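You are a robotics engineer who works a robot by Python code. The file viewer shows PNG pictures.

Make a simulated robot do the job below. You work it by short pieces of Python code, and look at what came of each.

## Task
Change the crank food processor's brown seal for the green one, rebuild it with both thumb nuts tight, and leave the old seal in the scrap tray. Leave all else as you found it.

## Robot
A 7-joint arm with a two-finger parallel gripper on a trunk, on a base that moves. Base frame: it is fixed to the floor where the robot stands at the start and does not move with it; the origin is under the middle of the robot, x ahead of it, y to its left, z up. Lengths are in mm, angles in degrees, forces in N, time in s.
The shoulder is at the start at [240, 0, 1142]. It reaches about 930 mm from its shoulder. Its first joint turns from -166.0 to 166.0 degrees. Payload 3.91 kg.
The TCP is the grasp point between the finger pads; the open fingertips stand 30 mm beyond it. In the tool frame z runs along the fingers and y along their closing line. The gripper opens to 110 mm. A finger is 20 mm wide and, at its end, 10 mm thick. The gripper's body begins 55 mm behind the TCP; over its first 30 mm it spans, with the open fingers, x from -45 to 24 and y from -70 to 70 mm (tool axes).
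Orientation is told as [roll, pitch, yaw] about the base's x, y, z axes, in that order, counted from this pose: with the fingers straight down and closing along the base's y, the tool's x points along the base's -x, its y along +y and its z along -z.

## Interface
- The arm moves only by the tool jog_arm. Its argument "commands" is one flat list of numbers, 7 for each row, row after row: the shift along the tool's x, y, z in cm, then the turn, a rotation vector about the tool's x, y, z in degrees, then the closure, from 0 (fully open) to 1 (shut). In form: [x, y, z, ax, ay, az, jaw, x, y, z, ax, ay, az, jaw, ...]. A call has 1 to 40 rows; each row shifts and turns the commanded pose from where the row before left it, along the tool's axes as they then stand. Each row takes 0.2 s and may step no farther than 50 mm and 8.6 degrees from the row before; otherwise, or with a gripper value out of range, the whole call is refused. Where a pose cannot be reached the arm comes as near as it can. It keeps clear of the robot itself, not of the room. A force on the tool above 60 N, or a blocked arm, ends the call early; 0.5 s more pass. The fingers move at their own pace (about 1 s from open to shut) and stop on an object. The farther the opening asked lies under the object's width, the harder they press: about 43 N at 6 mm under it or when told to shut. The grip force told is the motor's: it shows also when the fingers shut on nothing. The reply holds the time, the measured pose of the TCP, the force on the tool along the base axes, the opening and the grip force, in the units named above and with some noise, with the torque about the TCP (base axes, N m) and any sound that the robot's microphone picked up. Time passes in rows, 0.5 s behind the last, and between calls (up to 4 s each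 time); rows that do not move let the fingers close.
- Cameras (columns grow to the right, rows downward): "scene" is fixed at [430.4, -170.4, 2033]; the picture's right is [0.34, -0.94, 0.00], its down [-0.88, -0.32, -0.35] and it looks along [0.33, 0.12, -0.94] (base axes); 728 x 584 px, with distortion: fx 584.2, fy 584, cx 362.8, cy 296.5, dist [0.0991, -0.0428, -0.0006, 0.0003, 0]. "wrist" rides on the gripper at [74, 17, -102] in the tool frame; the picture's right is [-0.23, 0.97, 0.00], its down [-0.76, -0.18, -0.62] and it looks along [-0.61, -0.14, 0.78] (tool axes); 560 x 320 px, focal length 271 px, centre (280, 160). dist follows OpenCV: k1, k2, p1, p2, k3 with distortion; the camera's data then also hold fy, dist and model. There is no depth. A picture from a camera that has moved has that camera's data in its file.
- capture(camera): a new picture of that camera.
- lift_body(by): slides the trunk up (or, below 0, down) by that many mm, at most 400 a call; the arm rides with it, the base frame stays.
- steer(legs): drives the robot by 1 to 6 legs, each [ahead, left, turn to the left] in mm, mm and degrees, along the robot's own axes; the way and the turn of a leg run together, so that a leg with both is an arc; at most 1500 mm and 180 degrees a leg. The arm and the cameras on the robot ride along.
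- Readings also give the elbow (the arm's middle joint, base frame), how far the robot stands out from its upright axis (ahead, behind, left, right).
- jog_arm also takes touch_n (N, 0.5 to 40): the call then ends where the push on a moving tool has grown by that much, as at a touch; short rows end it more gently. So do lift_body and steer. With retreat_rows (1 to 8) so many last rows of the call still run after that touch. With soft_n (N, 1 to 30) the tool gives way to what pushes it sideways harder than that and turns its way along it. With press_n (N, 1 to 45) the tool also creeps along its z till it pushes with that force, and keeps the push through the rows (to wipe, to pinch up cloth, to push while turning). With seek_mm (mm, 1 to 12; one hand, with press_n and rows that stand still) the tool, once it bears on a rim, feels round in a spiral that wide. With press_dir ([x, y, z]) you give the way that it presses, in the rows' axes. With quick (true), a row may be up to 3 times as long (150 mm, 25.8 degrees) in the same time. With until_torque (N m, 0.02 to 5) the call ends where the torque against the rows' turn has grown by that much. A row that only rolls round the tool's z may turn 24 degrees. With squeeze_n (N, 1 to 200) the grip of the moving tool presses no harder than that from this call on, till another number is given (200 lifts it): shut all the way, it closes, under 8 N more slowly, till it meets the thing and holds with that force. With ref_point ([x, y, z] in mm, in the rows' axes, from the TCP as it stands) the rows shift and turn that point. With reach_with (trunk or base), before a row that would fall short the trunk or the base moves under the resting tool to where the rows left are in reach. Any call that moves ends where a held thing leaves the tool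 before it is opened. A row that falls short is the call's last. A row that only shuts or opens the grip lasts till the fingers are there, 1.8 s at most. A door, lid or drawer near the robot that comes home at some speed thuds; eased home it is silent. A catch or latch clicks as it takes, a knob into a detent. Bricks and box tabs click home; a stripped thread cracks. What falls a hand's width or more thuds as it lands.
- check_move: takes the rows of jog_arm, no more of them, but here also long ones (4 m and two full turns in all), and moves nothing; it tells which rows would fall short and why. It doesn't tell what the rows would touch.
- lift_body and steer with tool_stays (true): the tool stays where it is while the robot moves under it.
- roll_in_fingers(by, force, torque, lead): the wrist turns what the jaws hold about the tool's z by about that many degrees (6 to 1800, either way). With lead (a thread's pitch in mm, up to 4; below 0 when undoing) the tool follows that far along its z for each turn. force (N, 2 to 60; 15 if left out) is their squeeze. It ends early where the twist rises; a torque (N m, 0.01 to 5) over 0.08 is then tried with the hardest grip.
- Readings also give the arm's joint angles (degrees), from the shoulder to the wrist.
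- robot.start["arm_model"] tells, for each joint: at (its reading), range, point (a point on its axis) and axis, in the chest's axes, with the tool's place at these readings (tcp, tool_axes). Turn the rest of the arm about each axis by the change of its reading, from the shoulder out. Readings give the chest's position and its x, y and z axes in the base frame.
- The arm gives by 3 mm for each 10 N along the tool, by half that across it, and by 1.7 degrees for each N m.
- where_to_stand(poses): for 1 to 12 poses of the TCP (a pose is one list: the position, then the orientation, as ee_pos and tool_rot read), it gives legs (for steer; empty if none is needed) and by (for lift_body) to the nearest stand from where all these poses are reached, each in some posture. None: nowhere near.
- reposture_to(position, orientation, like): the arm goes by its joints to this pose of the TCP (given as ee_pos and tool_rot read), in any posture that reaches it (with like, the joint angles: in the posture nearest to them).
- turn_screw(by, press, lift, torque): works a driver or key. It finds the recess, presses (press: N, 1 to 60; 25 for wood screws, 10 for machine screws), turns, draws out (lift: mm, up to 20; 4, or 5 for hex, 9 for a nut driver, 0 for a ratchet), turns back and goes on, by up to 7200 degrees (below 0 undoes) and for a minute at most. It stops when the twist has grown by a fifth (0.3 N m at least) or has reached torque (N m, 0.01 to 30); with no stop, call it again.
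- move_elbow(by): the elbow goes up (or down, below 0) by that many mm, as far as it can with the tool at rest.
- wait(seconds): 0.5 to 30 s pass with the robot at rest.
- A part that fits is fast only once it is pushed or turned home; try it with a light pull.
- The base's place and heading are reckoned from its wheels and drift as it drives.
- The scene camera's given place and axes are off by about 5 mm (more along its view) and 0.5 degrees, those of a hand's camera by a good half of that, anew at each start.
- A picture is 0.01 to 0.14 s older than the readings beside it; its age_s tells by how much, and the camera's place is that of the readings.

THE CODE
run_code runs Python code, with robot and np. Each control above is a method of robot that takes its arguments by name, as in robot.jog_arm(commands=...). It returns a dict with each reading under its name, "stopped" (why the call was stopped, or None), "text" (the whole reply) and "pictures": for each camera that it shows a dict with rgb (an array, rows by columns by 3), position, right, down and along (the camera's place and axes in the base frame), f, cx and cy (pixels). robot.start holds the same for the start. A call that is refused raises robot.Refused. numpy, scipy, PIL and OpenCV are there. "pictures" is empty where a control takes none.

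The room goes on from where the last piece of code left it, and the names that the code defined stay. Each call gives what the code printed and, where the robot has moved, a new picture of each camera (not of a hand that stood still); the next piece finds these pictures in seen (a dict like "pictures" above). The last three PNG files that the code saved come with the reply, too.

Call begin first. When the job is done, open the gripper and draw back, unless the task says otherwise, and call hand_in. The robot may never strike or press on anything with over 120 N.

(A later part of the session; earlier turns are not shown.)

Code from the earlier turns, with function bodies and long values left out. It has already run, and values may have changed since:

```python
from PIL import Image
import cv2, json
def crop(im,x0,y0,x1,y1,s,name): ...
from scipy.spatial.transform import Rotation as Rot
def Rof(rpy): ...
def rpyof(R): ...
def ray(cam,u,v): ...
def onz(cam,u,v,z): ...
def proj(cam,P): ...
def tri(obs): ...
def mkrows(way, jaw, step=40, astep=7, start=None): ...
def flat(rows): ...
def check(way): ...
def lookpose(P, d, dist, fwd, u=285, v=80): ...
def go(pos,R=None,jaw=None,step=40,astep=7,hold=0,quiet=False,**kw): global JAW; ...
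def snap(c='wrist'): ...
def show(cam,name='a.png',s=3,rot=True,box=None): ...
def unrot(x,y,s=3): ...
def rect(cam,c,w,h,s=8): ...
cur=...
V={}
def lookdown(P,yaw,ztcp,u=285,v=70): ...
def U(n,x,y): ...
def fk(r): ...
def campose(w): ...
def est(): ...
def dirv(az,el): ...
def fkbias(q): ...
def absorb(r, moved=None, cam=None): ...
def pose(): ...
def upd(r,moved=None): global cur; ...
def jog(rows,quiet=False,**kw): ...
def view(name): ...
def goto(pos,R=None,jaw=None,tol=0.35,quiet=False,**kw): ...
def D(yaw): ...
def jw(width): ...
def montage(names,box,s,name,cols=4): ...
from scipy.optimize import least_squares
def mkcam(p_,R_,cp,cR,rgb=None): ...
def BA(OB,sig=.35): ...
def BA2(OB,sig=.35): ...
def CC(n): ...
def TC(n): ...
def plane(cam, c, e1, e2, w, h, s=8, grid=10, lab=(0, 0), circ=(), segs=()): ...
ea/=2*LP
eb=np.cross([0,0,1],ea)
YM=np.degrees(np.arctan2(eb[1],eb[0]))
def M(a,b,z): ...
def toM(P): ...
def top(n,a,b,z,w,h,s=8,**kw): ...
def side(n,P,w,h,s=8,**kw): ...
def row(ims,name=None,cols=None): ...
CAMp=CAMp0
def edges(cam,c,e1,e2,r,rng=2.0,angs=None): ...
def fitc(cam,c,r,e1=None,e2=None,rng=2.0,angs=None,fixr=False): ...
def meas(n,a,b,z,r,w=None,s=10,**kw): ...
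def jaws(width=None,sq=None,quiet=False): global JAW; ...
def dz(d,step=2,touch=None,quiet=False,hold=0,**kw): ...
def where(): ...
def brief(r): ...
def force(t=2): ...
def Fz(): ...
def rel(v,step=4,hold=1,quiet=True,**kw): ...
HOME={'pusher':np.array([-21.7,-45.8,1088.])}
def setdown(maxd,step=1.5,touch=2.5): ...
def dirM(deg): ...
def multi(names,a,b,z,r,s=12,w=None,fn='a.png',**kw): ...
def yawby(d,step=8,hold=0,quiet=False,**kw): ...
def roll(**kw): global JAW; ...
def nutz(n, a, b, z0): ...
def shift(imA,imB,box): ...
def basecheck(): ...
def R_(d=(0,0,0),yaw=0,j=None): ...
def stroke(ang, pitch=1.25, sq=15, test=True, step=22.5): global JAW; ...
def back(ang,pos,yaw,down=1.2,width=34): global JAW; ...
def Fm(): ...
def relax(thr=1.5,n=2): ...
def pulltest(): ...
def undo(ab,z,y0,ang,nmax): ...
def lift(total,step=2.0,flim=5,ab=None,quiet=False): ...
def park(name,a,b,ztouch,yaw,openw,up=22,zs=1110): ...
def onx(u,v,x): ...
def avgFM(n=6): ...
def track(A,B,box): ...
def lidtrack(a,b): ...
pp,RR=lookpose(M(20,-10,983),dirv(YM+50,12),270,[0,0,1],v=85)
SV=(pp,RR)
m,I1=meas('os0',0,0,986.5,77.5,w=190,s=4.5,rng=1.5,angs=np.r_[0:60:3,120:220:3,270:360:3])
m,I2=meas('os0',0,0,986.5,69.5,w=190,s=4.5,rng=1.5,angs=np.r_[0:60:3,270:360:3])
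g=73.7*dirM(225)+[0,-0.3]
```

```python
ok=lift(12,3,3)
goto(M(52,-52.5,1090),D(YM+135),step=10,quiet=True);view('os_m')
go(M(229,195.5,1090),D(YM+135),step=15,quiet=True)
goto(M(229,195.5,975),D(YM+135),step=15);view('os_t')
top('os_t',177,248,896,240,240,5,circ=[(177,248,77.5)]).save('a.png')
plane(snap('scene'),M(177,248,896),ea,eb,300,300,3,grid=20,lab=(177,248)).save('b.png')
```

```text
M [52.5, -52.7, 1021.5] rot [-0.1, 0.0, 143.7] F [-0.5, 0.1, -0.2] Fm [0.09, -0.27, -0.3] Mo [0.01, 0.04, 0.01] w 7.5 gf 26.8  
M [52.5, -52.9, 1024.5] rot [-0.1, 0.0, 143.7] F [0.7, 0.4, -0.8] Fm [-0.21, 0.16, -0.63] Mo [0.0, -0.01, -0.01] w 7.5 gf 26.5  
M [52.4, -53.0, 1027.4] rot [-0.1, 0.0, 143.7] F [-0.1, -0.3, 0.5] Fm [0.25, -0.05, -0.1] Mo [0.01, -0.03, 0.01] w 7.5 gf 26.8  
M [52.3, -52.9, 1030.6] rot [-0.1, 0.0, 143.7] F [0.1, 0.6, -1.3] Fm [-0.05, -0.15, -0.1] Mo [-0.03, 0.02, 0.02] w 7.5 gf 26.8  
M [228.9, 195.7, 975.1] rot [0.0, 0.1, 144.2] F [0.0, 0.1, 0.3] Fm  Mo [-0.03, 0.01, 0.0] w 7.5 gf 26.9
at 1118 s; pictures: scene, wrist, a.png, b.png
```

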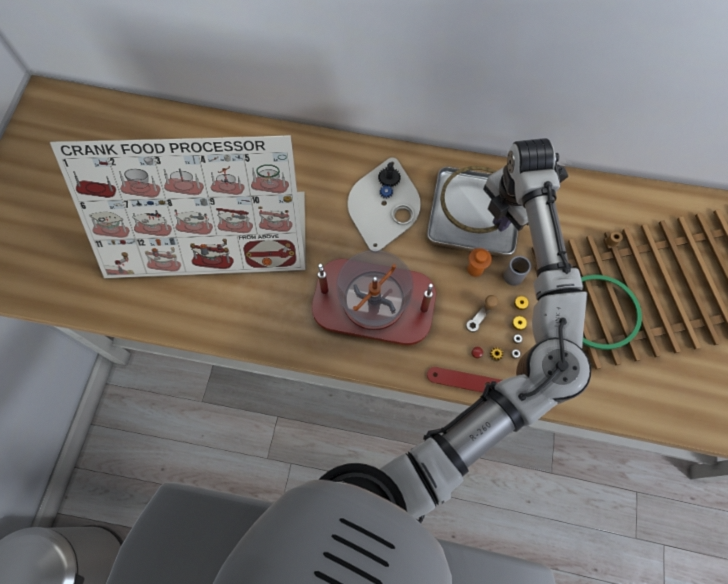

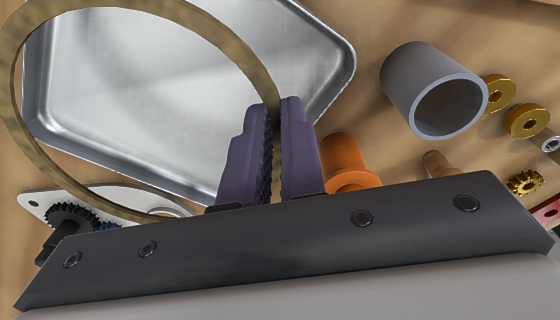

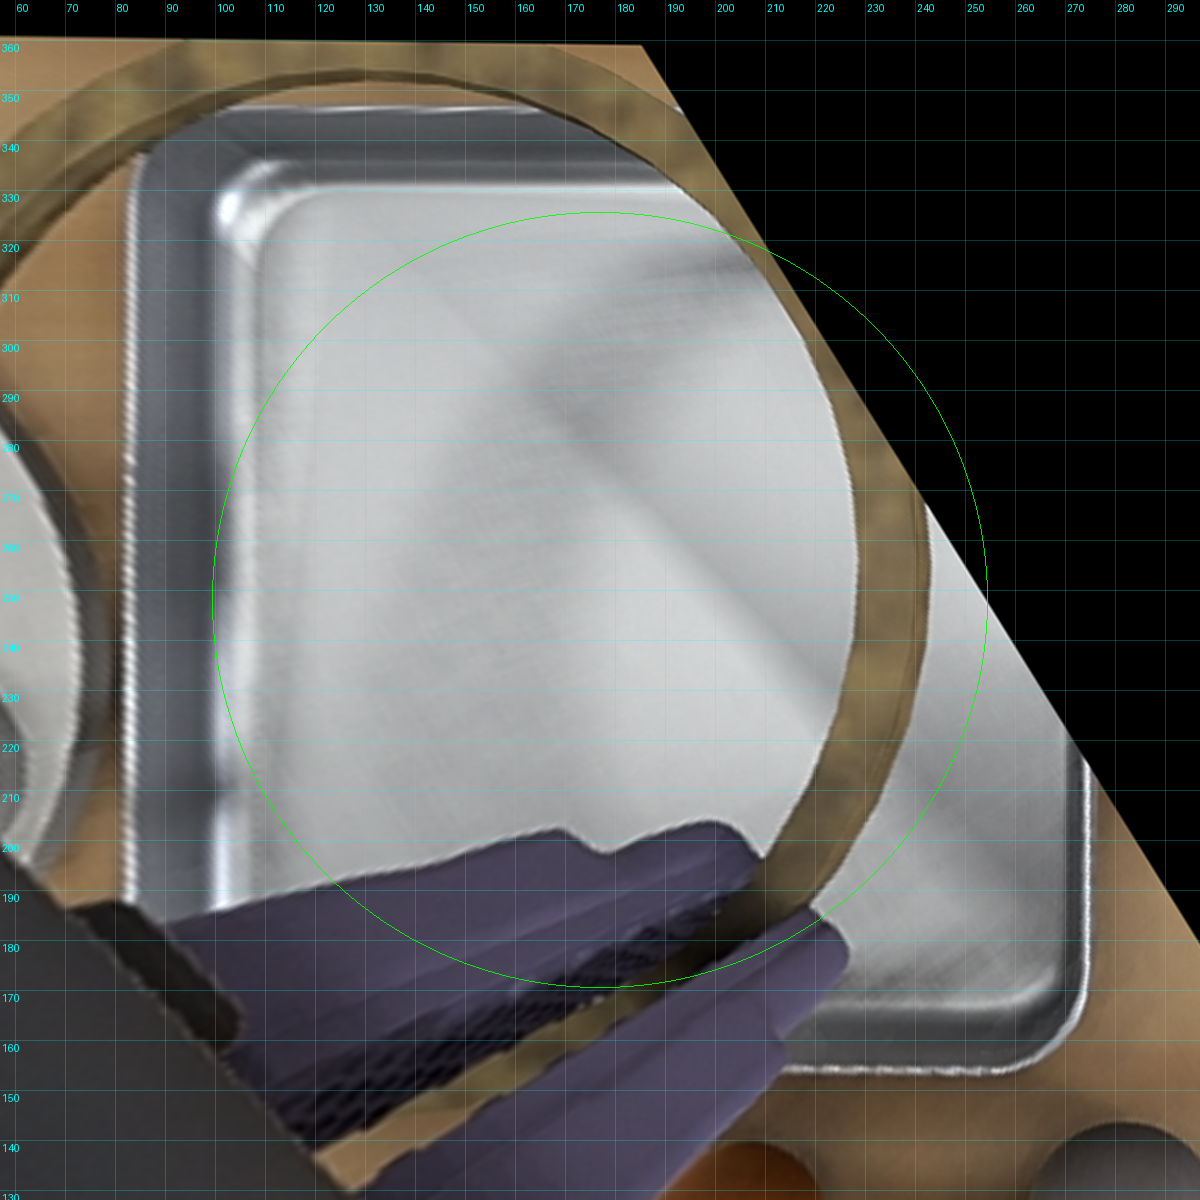

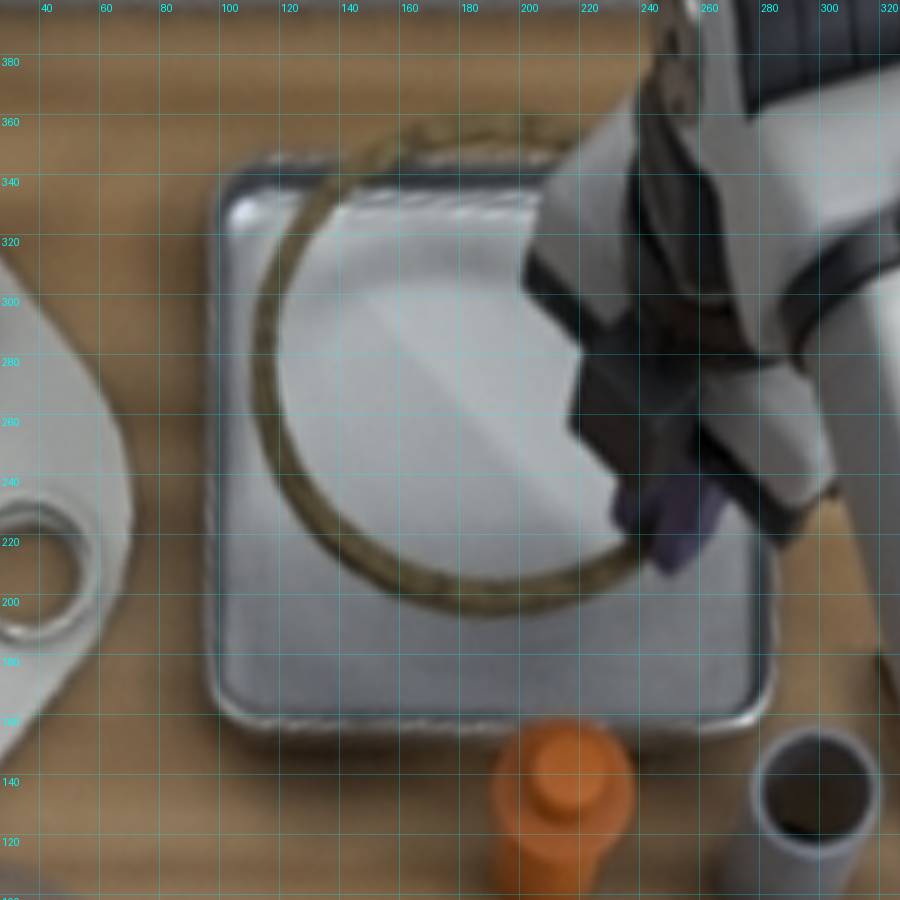

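```python
goto(M(230.7,197.5,935),D(YM+135),step=8)
if setdown(24,touch=2):
    where();jaws(18);dz(40,step=5);view('os_d')
    goto(M(230.7,197.5,1080),D(YM+135),quiet=True,jaw=0)
    for i,y in enumerate((90,0)):
        pp,RR=lookdown(M(454,61,910),YM+y,1060,v=85);goto(pp,RR);view('gs%d'%i)
    pp,RR=lookpose(M(454,61,908),dirv(YM-20,25),270,[0,0,1],v=85);print(toM(pp),toM(pp+RR@[0,60,30]),toM(pp+RR@[0,-60,30]),toM(pp+RR@CAMp))
    check([(pp+[0,0,60],RR),(pp,RR)])
    gA=multi(['gs0','gs1'],454,61,910,77.7,w=190,s=4.5,rng=2.5)
```

```text
M [230.7, 197.2, 934.9] rot [0.0, 0.1, 144.2] F [0.6, 0.1, 0.1] Fm  Mo [0.01, 0.01, -0.01] w 7.5 gf 27.1  
M [231.0, 197.0, 919.4] rot [0.0, 0.1, 144.2] F [-0.6, 0.3, 0.2] Fm  Mo [0.0, 0.06, 0.01] w 7.5 gf 26.8 stopped in row 12: the force on the tool changed by as much as was asked; the commanded pose now lies on the r 
M [230.1, 196.4, 920.0] rot [0.0, 0.0, 144.2] F [-1.3, 0.2, 3.1] Fm [-0.08, -0.1, 1.48] Mo [-0.05, 0.04, 0.0] w 7.5 gf 26.7  
TCP in M [230.11, 196.41, 919.96] tip z 890.0 yaw-YM 135.0
M [230.1, 196.6, 919.1] rot [0.0, 0.0, 144.2] F [-0.3, 0.3, 0.9] Fm [-0.17, 0.04, 0.69] Mo [0.01, 0.0, 0.02] w 18.4 gf 0.0  
M [230.2, 196.5, 958.8] rot [0.0, 0.0, 144.2] F [0.0, 0.6, 0.1] Fm  Mo [0.01, 0.01, -0.04] w 18.4 gf 0.0  
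M [486.1, 58.4, 1060.1] rot [0.3, -0.1, 99.4] F [0.4, 0.3, -0.3] Fm  Mo [-0.01, -0.03, 0.04] w 109.9 gf 0.0  
M [451.1, 29.1, 1059.8] rot [0.3, 0.5, 9.1] F [0.1, -0.1, -0.2] Fm  Mo [0.0, 0.0, 0.0] w 109.9 gf 0.1  
[421.3 -55.3 995.1] [368.6 -18.1 976.5] [483.2 -53.1 969.5] [ 370.3 -168.9 1022.1]
every row is in reach
gs0 centre [457.59, 60.49, 910.0] r 77.08 res 0.10
gs1 centre [453.74, 58.88, 910.0] r 77.24 res 0.10
-> [454.52, 61.36, 902.89] [0.4, 0.4]
at 1140 s; pictures: scene, wrist, a.png
```

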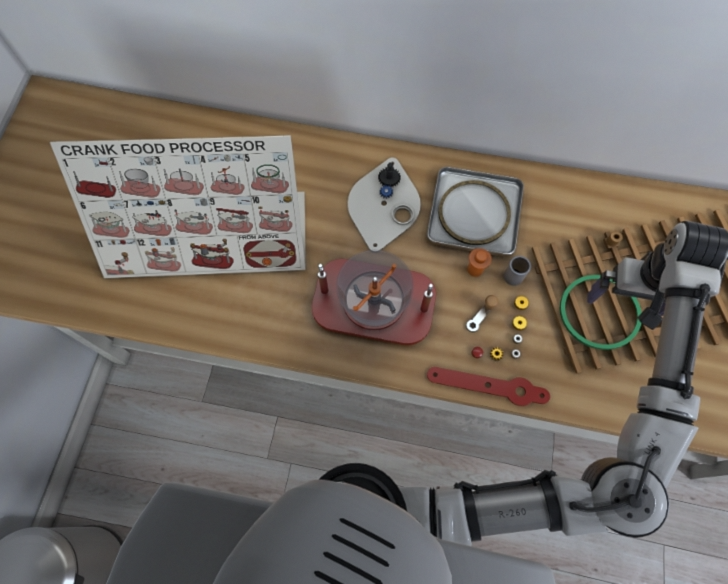

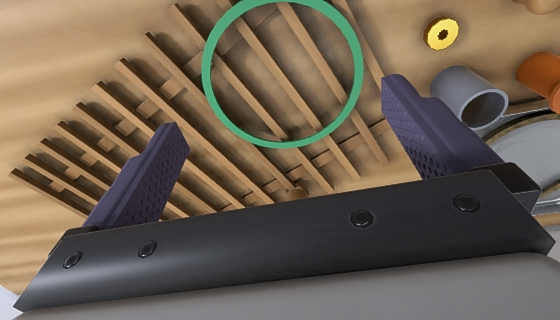

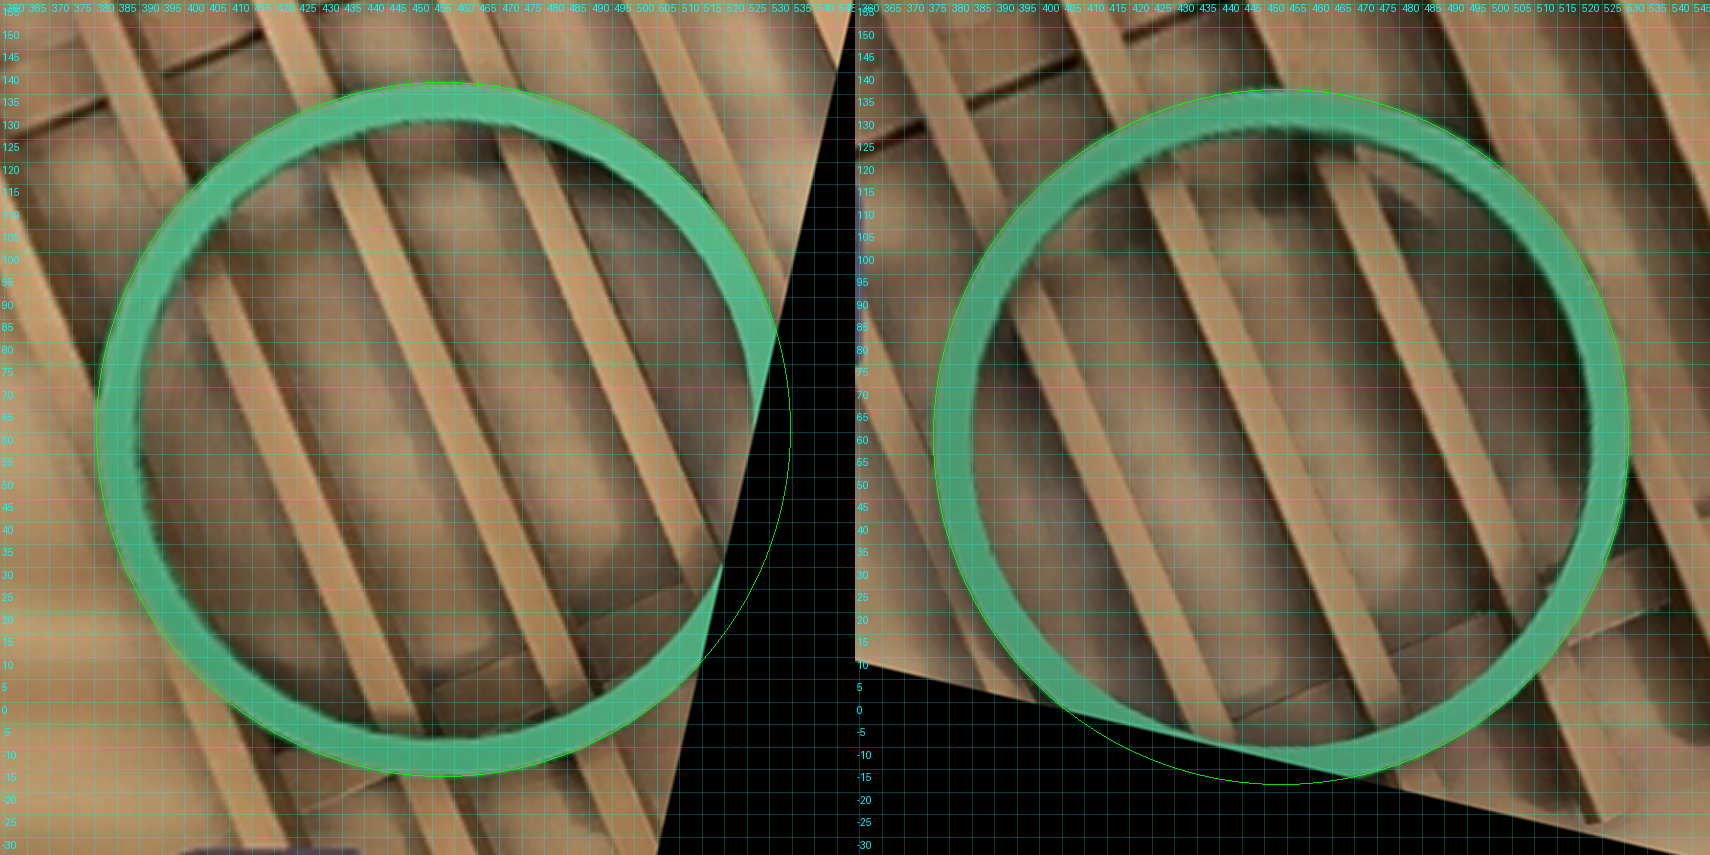

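```python
go(pp+[0,0,60],RR,quiet=True);goto(pp,RR);view('gs2')
show(V['gs2'],'a.png',8,True,(175,20,395,150))
```

```text
M [421.2, -55.2, 995.2] rot [4.6, -42.4, -10.7] F [0.7, 0.1, -0.8] Fm  Mo [0.02, 0.01, -0.01] w 109.9 gf 0.1
at 1143 s; pictures: scene, wrist, a.png
```

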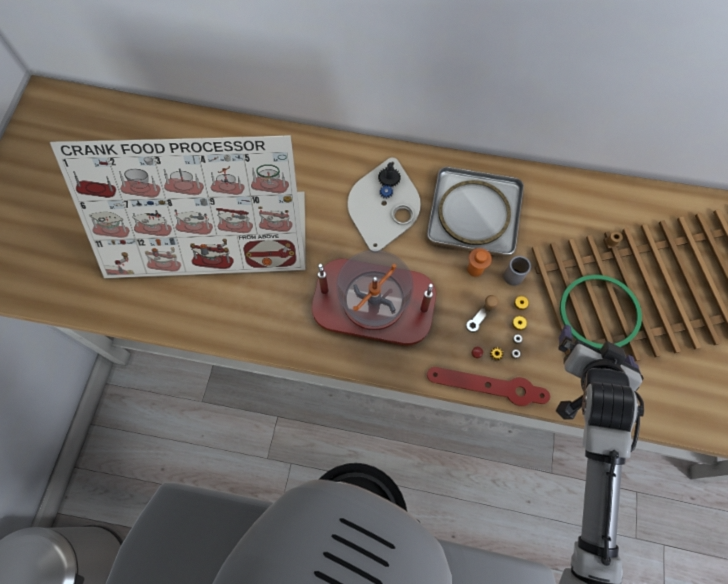

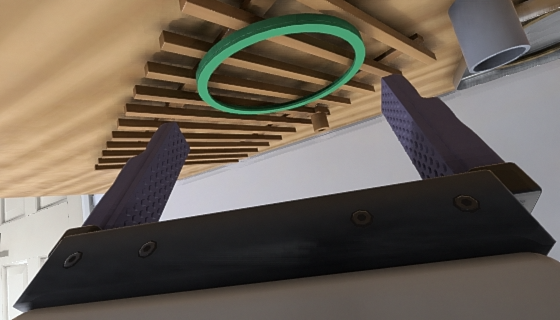

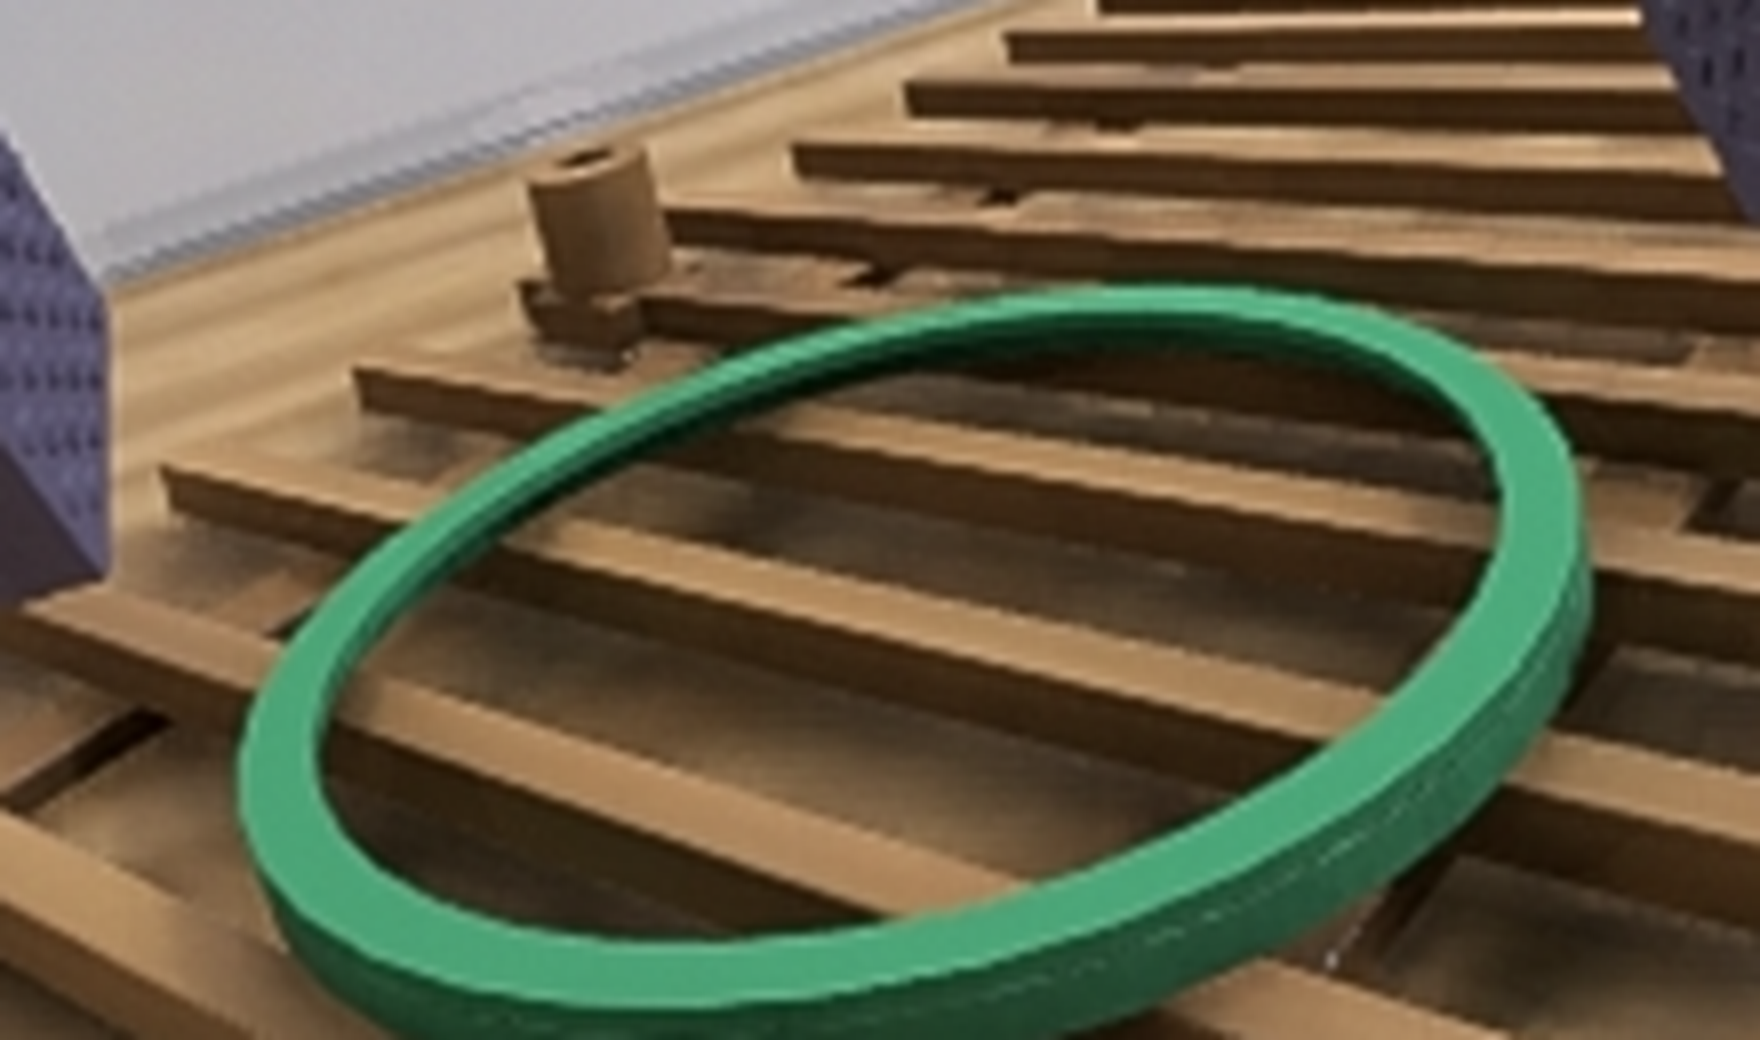

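```python
go(pp+[0,0,50],RR,quiet=True)
GC=np.array([454.5,61.3]);g=GC+73.7*dirM(197)
goto(M(*g,1020),D(YM+107),quiet=True,jaw=jw(2))
goto(M(*g,946),D(YM+107),step=10)
dz(-18,step=0.8,touch=1.8);where();dz(-0.4,hold=3);zt=where()[2]
dz(8,step=2);jaws(20,quiet=True);view('gs3')
m,I1=meas('gs3',*GC,zt-29.5,78,w=190,s=4.5,rng=1.5,angs=np.r_[0:230:3,300:360:3])
m2,I2=meas('gs3',*GC,zt-29.5,70,w=190,s=4.5,rng=1.5,angs=np.r_[0:230:3,300:360:3])
row([I1,I2],'a.png')
```

```text
M [476.1, -9.0, 946.1] rot [0.4, 0.1, 116.1] F [-0.7, 0.3, -0.7] Fm  Mo [0.04, -0.01, 0.01] w 0.0 gf 0.0  
M [475.3, -7.8, 935.1] rot [0.4, 0.1, 116.1] F [1.2, -0.6, 0.2] Fm  Mo [0.0, -0.02, 0.0] w 0.0 gf 0.0 stopped in row 17: the force on the tool changed by as much as was asked; the commanded pose now lies on the r 
TCP in M [475.31, -7.8, 935.09] tip z 905.1 yaw-YM 106.9
M [475.3, -7.8, 934.9] rot [0.4, 0.1, 116.1] F [-1.3, 0.0, 0.4] Fm [0.24, -0.02, 0.16] Mo [-0.04, 0.01, -0.02] w 0.0 gf 0.1  
TCP in M [475.31, -7.79, 934.9] tip z 904.9 yaw-YM 106.9
M [475.5, -8.6, 943.0] rot [0.4, 0.1, 116.1] F [0.2, 0.5, 0.5] Fm  Mo [-0.03, -0.03, -0.03] w 0.0 gf 0.1  
gs3 centre [454.39, 61.76, 905.4] r 78.30 res 0.09
gs3 centre [454.56, 61.77, 905.4] r 70.02 res 0.09
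at 1160 s; pictures: scene, wrist, a.png
```

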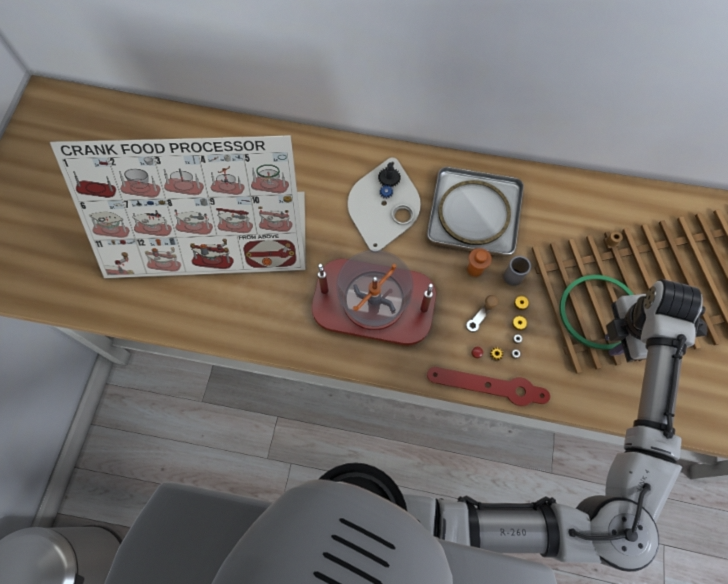

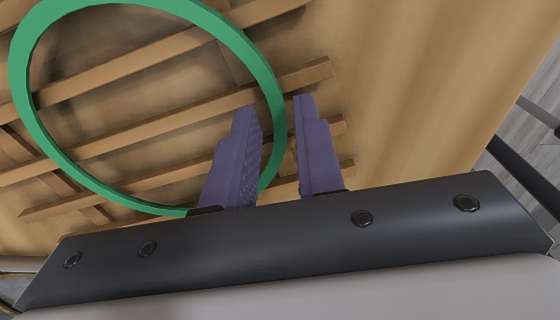

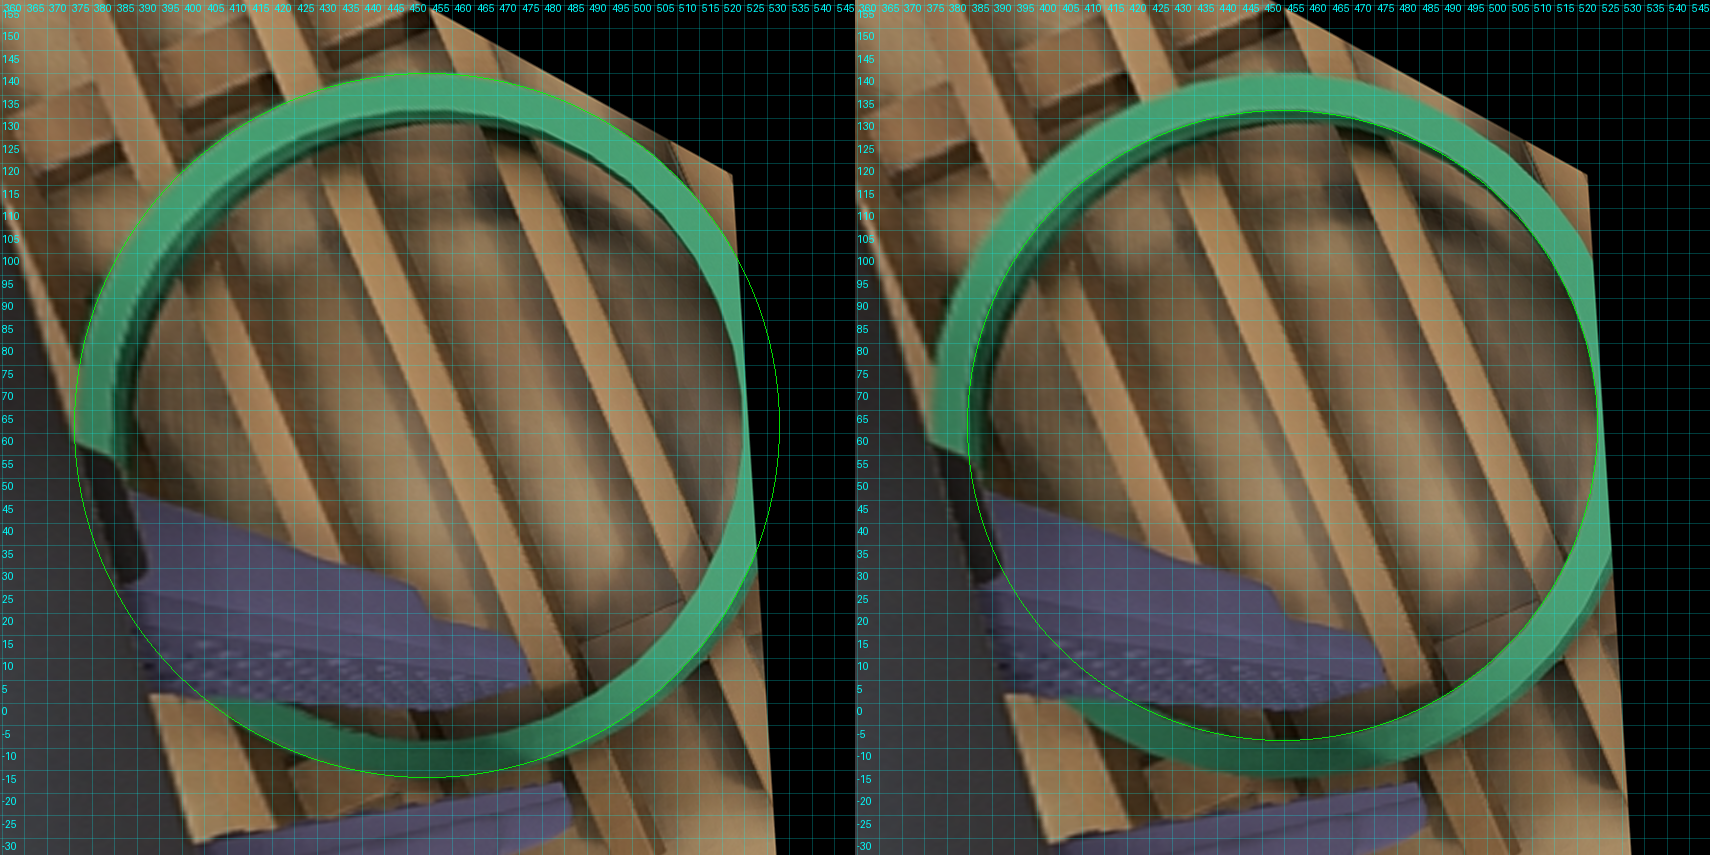

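```python
GC=np.array([454.5,61.8]);g=GC+73.7*dirM(197)
goto(M(*g,932.2),D(YM+107),step=2)
jaws(sq=25);where();view('gs_g')
ok=lift(12,2,3,quiet=True);print(ok);view('gs_l')
def ringfit(n,c0=(0,-73.7,26.5),tilt=True):
    cam=TC(n);x=np.array([*c0,0,0.])
    def frame(x):
        Rr=Rot.from_rotvec([x[3],x[4],0],degrees=True).as_matrix();return x[:3],Rr[:,0],Rr[:,1],Rr[:,2]
    for it in range(4):
        c,e1,e2,e3=frame(x);rays=[];rad=[]
        for r,angs in ((78.0,np.r_[205:285:2]),(70.0,np.r_[215:430:2])):
            pts,gq=edges(cam,c,e1,e2,r,2.0 if it==0 else 1.0,angs)
            P=c+pts[:,:1]*e1+pts[:,1:]*e2;uv=proj(cam,P)
            ok=(uv[:,0]>2)&(uv[:,1]>2)&(uv[:,1]<205)
            rays+=list(P[ok]-cam['position']);rad+=[r]*ok.sum()
        rays=np.array(rays);rad=np.array(rad)
        def res(y):
            c,e1,e2,e3=frame(y);t=((c-cam['position'])@e3)/(rays@e3);Q=cam['position']+rays*t[:,None]
            return np.r_[np.linalg.norm(Q-c,axis=1)-rad,y[3:]*(0 if tilt else 100)]
        s=least_squares(res,x,loss='cauchy',f_scale=.2);x=s.x
    print(n,'ring in tool',np.round(x,2).tolist(),'res %.2f'%np.median(np.abs(s.fun)),len(rad));return x
for n in('os_g','os_l','os_m','os_t','gs_g','gs_l'): ringfit(n)
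montage(['os_g','gs_l'],(0,0,420,240),3,'a.png',1)
```

```text
M [476.2, -8.7, 932.2] rot [-0.1, -0.2, 116.0] F [0.0, -0.3, -0.3] Fm  Mo [-0.01, -0.02, 0.02] w 20.1 gf 0.0  
M [476.2, -8.8, 932.3] rot [0.0, 0.4, 116.1] F [-0.5, 0.5, 0.5] Fm [-0.01, -0.01, -0.09] Mo [-0.03, -0.02, 0.0] w 8.3 gf 25.3  
TCP in M [476.15, -8.77, 932.27] tip z 902.3 yaw-YM 106.9
True
os_g ring in tool [0.55, -74.15, 27.33, 0.94, 0.35] res 0.14 112
os_l ring in tool [0.49, -74.14, 27.19, 0.83, 0.24] res 0.12 110
os_m ring in tool [0.43, -74.18, 27.26, 0.89, 0.27] res 0.13 111
os_t ring in tool [0.55, -74.04, 26.46, 0.39, 0.07] res 0.10 114
gs_g ring in tool [0.39, -74.57, 27.02, 0.51, -0.27] res 0.10 118
gs_l ring in tool [0.38, -74.3, 26.64, 0.35, -0.16] res 0.10 118
at 1170 s; pictures: scene, wrist, a.png
```

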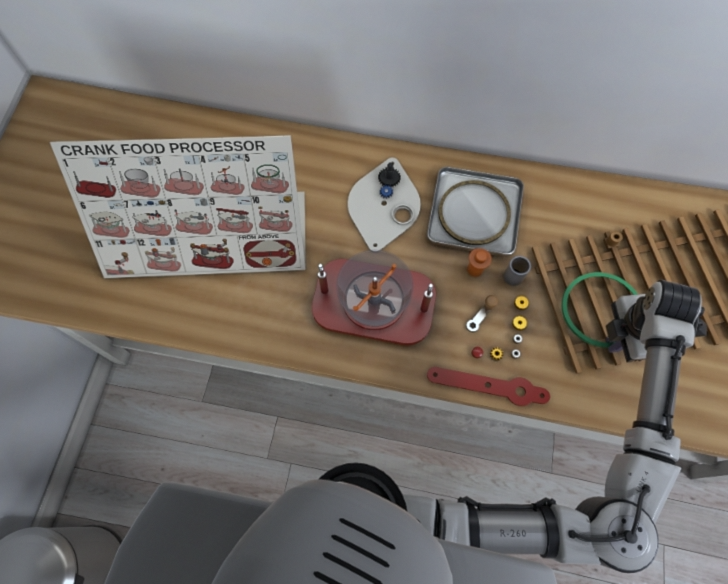

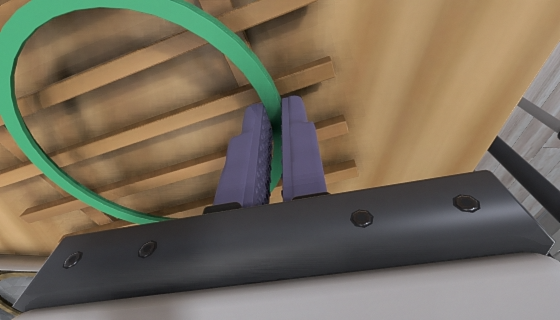

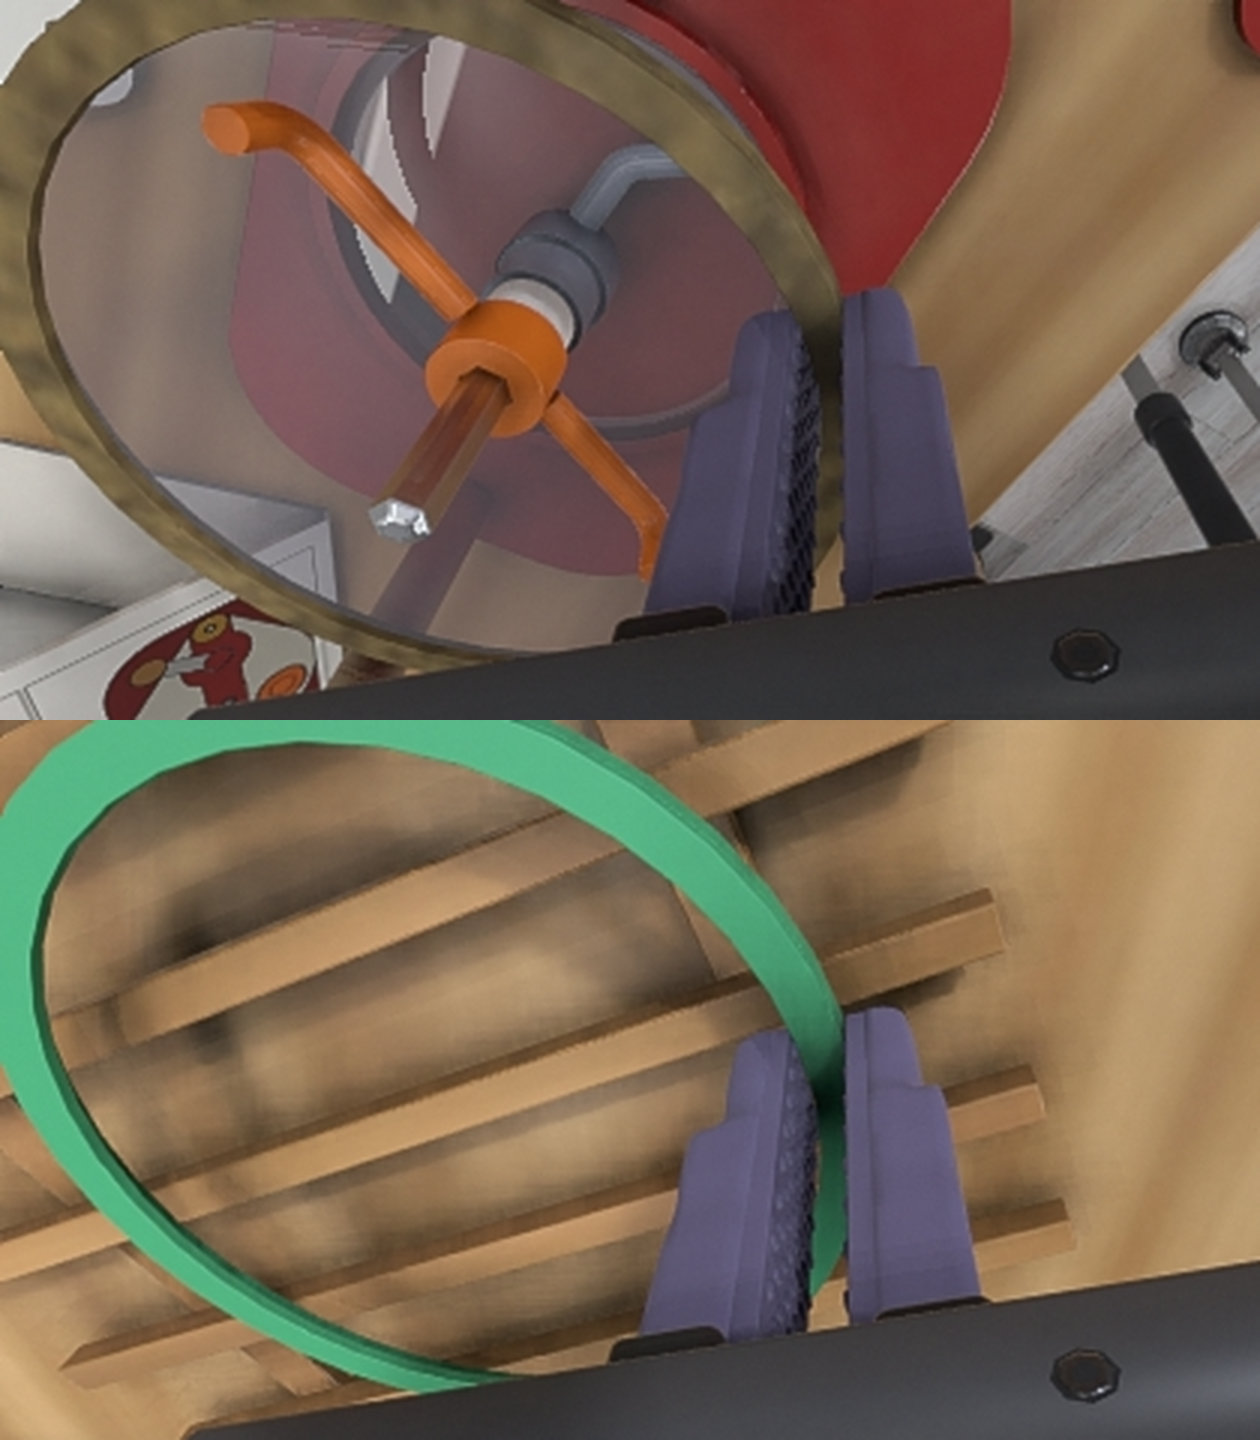

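```python
def vfix(ref,n,feats,fixz=False,quiet=False):
    # feats: (u,v,half,z) in ref. returns the true TCP position of view n in the ref's terms (M frame)
    cr=CC(ref);cn=CC(n);Ps=[];uvs=[]
    for u,v,h,z in feats:
        P=onz(cr,u,v,z);X,Y=np.meshgrid(np.arange(-h-6,h+7.),np.arange(-h-6,h+7.))
        d=cr['along']+((u+X.ravel()-cr['cx'])/cr['f'])[:,None]*cr['right']+((v+Y.ravel()-cr['cy'])/cr['f'])[:,None]*cr['down']
        Q=cr['position']+d*((z-cr['position'][2])/d[:,2])[:,None];uv=proj(cn,Q).astype(np.float32)
        B=cv2.remap(cn['rgb'],uv[:,0].reshape(X.shape),uv[:,1].reshape(X.shape),cv2.INTER_CUBIC,borderMode=cv2.BORDER_REPLICATE)
        A=cr['rgb'][v-h:v+h+1,u-h:u+h+1]
        mt=cv2.matchTemplate(B.astype(np.float32),A.astype(np.float32),cv2.TM_CCOEFF_NORMED);j,i=np.unravel_index(mt.argmax(),mt.shape)
        if not(0<i<12 and 0<j<12) or mt.max()<.7: print('  lost',u,v,round(float(mt.max()),2));continue
        sx=i-6+.5*(mt[j,i-1]-mt[j,i+1])/(mt[j,i-1]-2*mt[j,i]+mt[j,i+1]);sy=j-6+.5*(mt[j-1,i]-mt[j+1,i])/(mt[j-1,i]-2*mt[j,i]+mt[j+1,i])
        Ps.append(P);uvs.append(proj(cn,onz(cr,u+sx,v+sy,z)))
    def res(x):
        c=dict(cn);c['position']=cn['position']+x;return np.r_[(proj(c,np.array(Ps))-np.squeeze(uvs)).ravel()/.3,x[2]/(.01 if fixz else .7)]
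    s=least_squares(res,np.zeros(3));m=toM(V[n]['p']+s.x)
    if not quiet: print('visual TCP',np.round(m,2).tolist(),'est',np.round(toM(V[n]['p']),2).tolist(),'res',np.round(s.fun[:-1]*.3,1))
    return m
goto(M(*g,1090),D(YM+107),step=15,quiet=True)
go(M(52,-52.6,1090),D(YM+134.5),step=15,quiet=True)
goto(M(52,-52.6,1040),D(YM+134.5),step=8,quiet=True)
goto(M(52,-52.6,1022),D(YM+134.5),step=4);view('gs_a');ringfit('gs_a')
FE=[(168,118,16,972),(84,40,12,975),(138,166,9,1012),(204,53,10,915)]
vfix('os_l','gs_a',FE);vfix('os_l','os_g',FE)
montage(['os_l','gs_a'],(0,0,420,240),3,'a.png',1)
```

```text
M [52.0, -52.5, 1021.9] rot [-0.3, -0.3, 144.0] F [0.1, -0.2, 0.2] Fm  Mo [0.01, 0.04, 0.0] w 8.2 gf 25.6  
gs_a ring in tool [0.13, -74.31, 27.34, 0.85, 1.45] res 0.10 107
visual TCP [54.53, -52.28, 1022.17] est [52.05, -52.55, 1021.88] res [-0.6  0.1  0.2  0.9 -0.5 -0.1  1.  -1.2]
visual TCP [51.94, -52.7, 1012.69] est [51.99, -52.52, 1012.64] res [ 0.1 -0.1 -0.4  0.1  0.2 -0.2  0.1  0.2]
at 1187 s; pictures: scene, wrist, a.png
```

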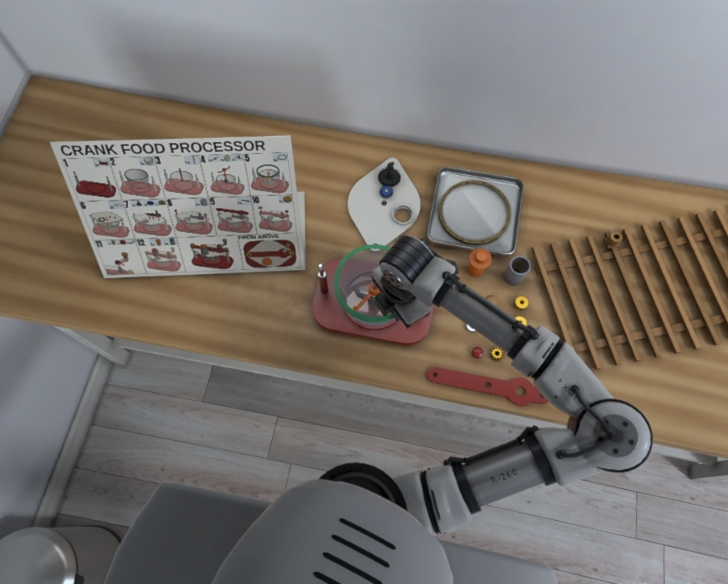

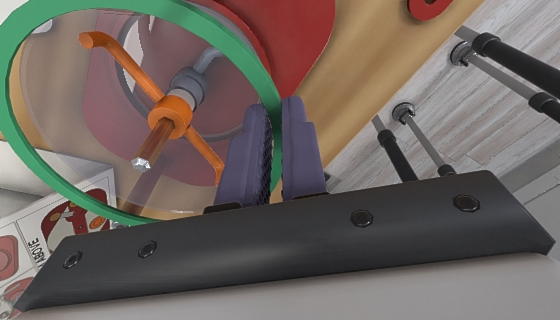

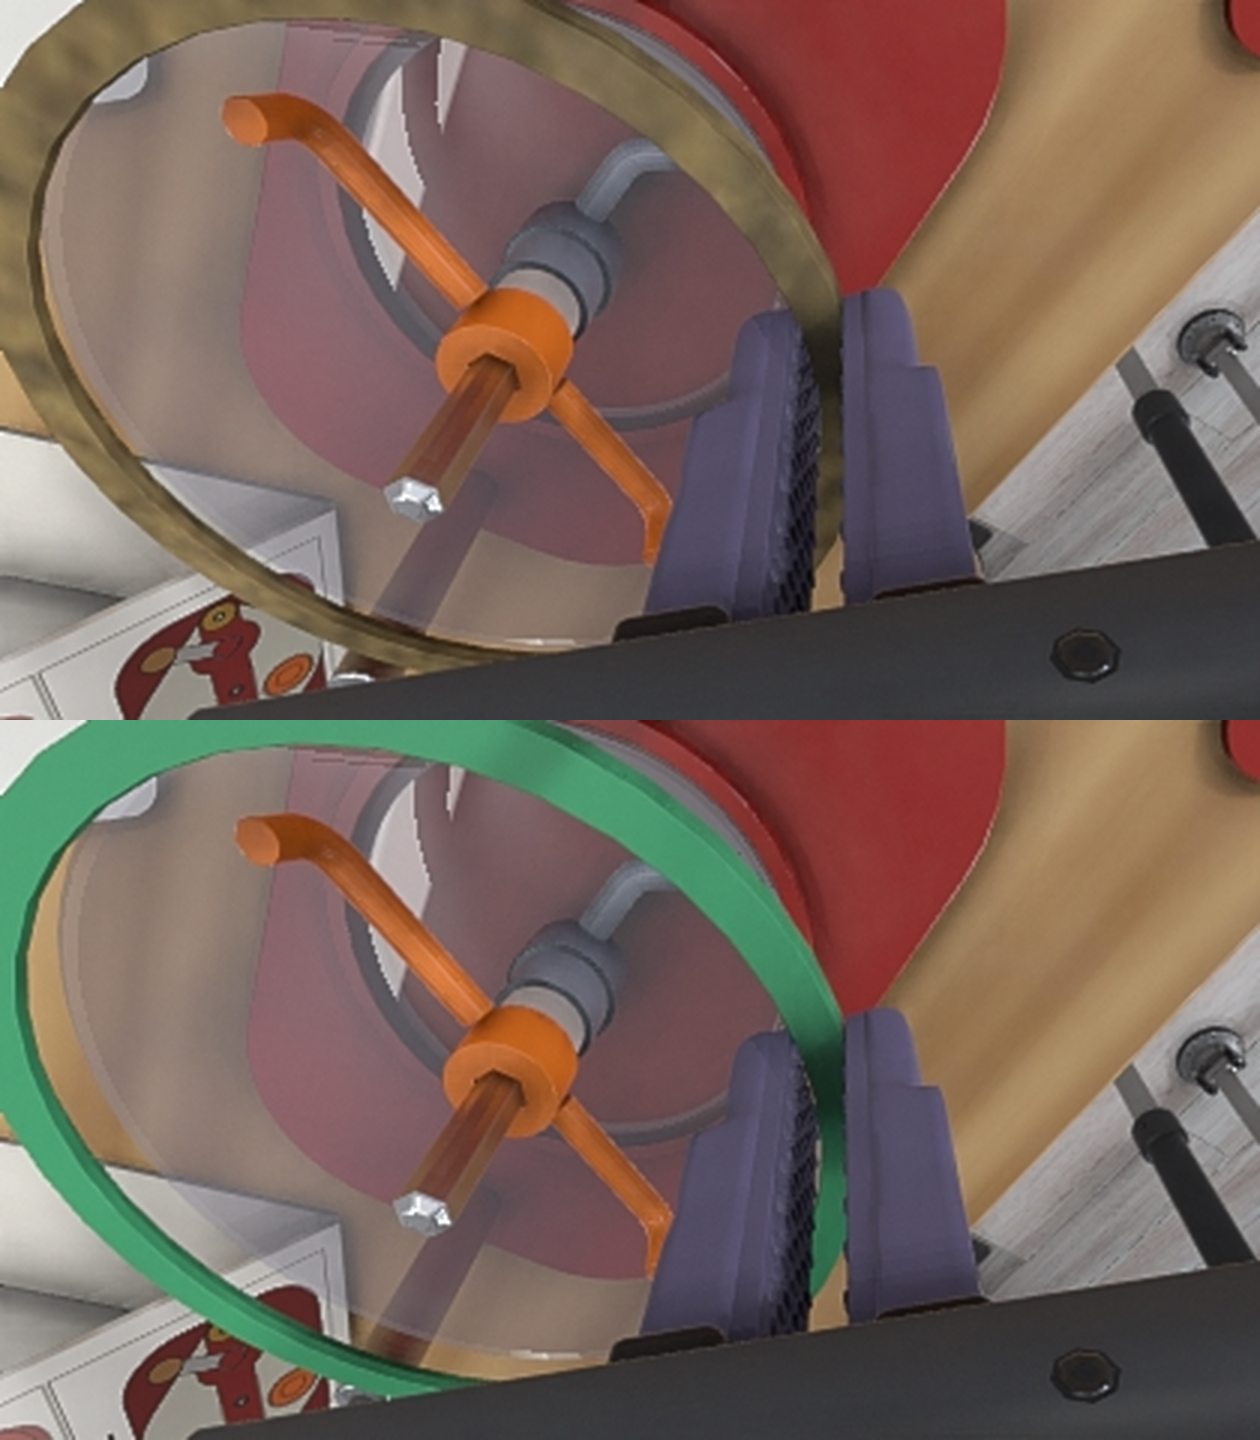

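```python
def gfit(n,x0=(0.4,-74.3,26.7,0,0),rngs=(5,3,1.5,1)):
    cam=dict(TC(n));im=cam['rgb'].astype(float)
    x=np.array(x0,float)
    G=np.clip((im[...,1]-np.maximum(im[...,0],0))/(im.sum(2)+10),0,.12)*2000
    cam['rgb']=np.dstack([G,G*0,G*0]);camc=TC(n)
    def frame(x):
        Rr=Rot.from_rotvec([x[3],x[4],0],degrees=True).as_matrix();return x[:3],Rr[:,0],Rr[:,1],Rr[:,2]
    for it,rg in enumerate(rngs):
        c,e1,e2,e3=frame(x);rays=[];rad=[];dzs=[]
        # silhouettes: outer top edge on the far side, inner top edge on the near side, inner lower edge on the far side
        for r,h,angs in ((78.0,0,np.r_[200:262:2]),(70.0,0,np.r_[345:430:2]),(70.0,3,np.r_[215:320:2])):
            pts,gq=edges(cam,c+h*e3,e1,e2,r,min(rg,3.5),angs)
            P=c+h*e3+pts[:,:1]*e1+pts[:,1:]*e2;uv=proj(cam,P)
            ok=(uv[:,0]>2)&(uv[:,1]>2)&(uv[:,1]<208)&(gq>0.3*np.median(gq))
            rays+=list(P[ok]-cam['position']);rad+=[r]*ok.sum();dzs+=[h]*ok.sum()
        rays=np.array(rays);rad=np.array(rad);dzs=np.array(dzs)
        def res(y):
            c,e1,e2,e3=frame(y);t=((c-cam['position'])@e3+dzs)/(rays@e3);Q=cam['position']+rays*t[:,None]-dzs[:,None]*e3
            return np.linalg.norm(Q-c,axis=1)-rad
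        s=least_squares(res,x,loss='cauchy',f_scale=.3);x=s.x
    c,e1,e2,e3=frame(x)
    print(n,np.round(x,2).tolist(),'res %.2f'%np.median(np.abs(s.fun)),len(rad),'grip pt',c+74*e2,'far pt',c-74*e2);return x
view('gs_a2')
for n in('gs_g','gs_l','gs_a','gs_a2'): gfit(n)
vfix('os_l','gs_a',[(108,176,9,890),(316,40,14,895),(60,215,10,915),(290,8,7,900)],fixz=True)
a=V['os_l']['rgb'].astype(float);b=V['gs_a']['rgb'].astype(float);c=V['gs_l']['rgb'].astype(float)
row([Image.fromarray(((b+c)/2).astype(np.uint8)[:240,:330]).resize((330*5,240*5),Image.LANCZOS)],'a.png')
print(cur['joint angles'],V['os_l']['q'],cur['chest position'],cur['robot x, y, heading']);basecheck()
```

```text
gs_g [-0.05, -75.5, 29.17, 0.9, 0.69] res 0.17 97 grip pt [-0.  -1.5 30.3] far pt [  -0.1 -149.5   28. ]
gs_l [0.52, -72.4, 24.21, -1.07, 1.59] res 0.21 90 grip pt [ 0.5  1.6 22.8] far pt [   0.5 -146.4   25.6]
gs_a [0.47, -73.12, 23.36, 0.96, 1.25] res 0.18 91 grip pt [ 0.5  0.9 24.6] far pt [   0.5 -147.1   22.1]
gs_a2 [0.45, -73.22, 23.51, 1.04, 1.24] res 0.20 92 grip pt [ 0.5  0.8 24.9] far pt [   0.4 -147.2   22.2]
  lost 290 8 0.61
visual TCP [53.41, -51.78, 1021.88] est [52.05, -52.55, 1021.88] res [ 0.4 -0.6 -0.   0.5 -0.3 -0.4]
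[66.4, 102.0, -82.2, 128.8, 104.3, -88.1, -72.2] [65.6, 98.4, -80.0, 128.8, 102.8, -92.3, -70.6] [329.1, -167.2, 1148.1] [192.4, -190.1, 9.1]
base shift L ([-7.27, -1.91], 0.842) R ([16.99, 1.46], 0.86)
at 1187 s; pictures: a.png
```

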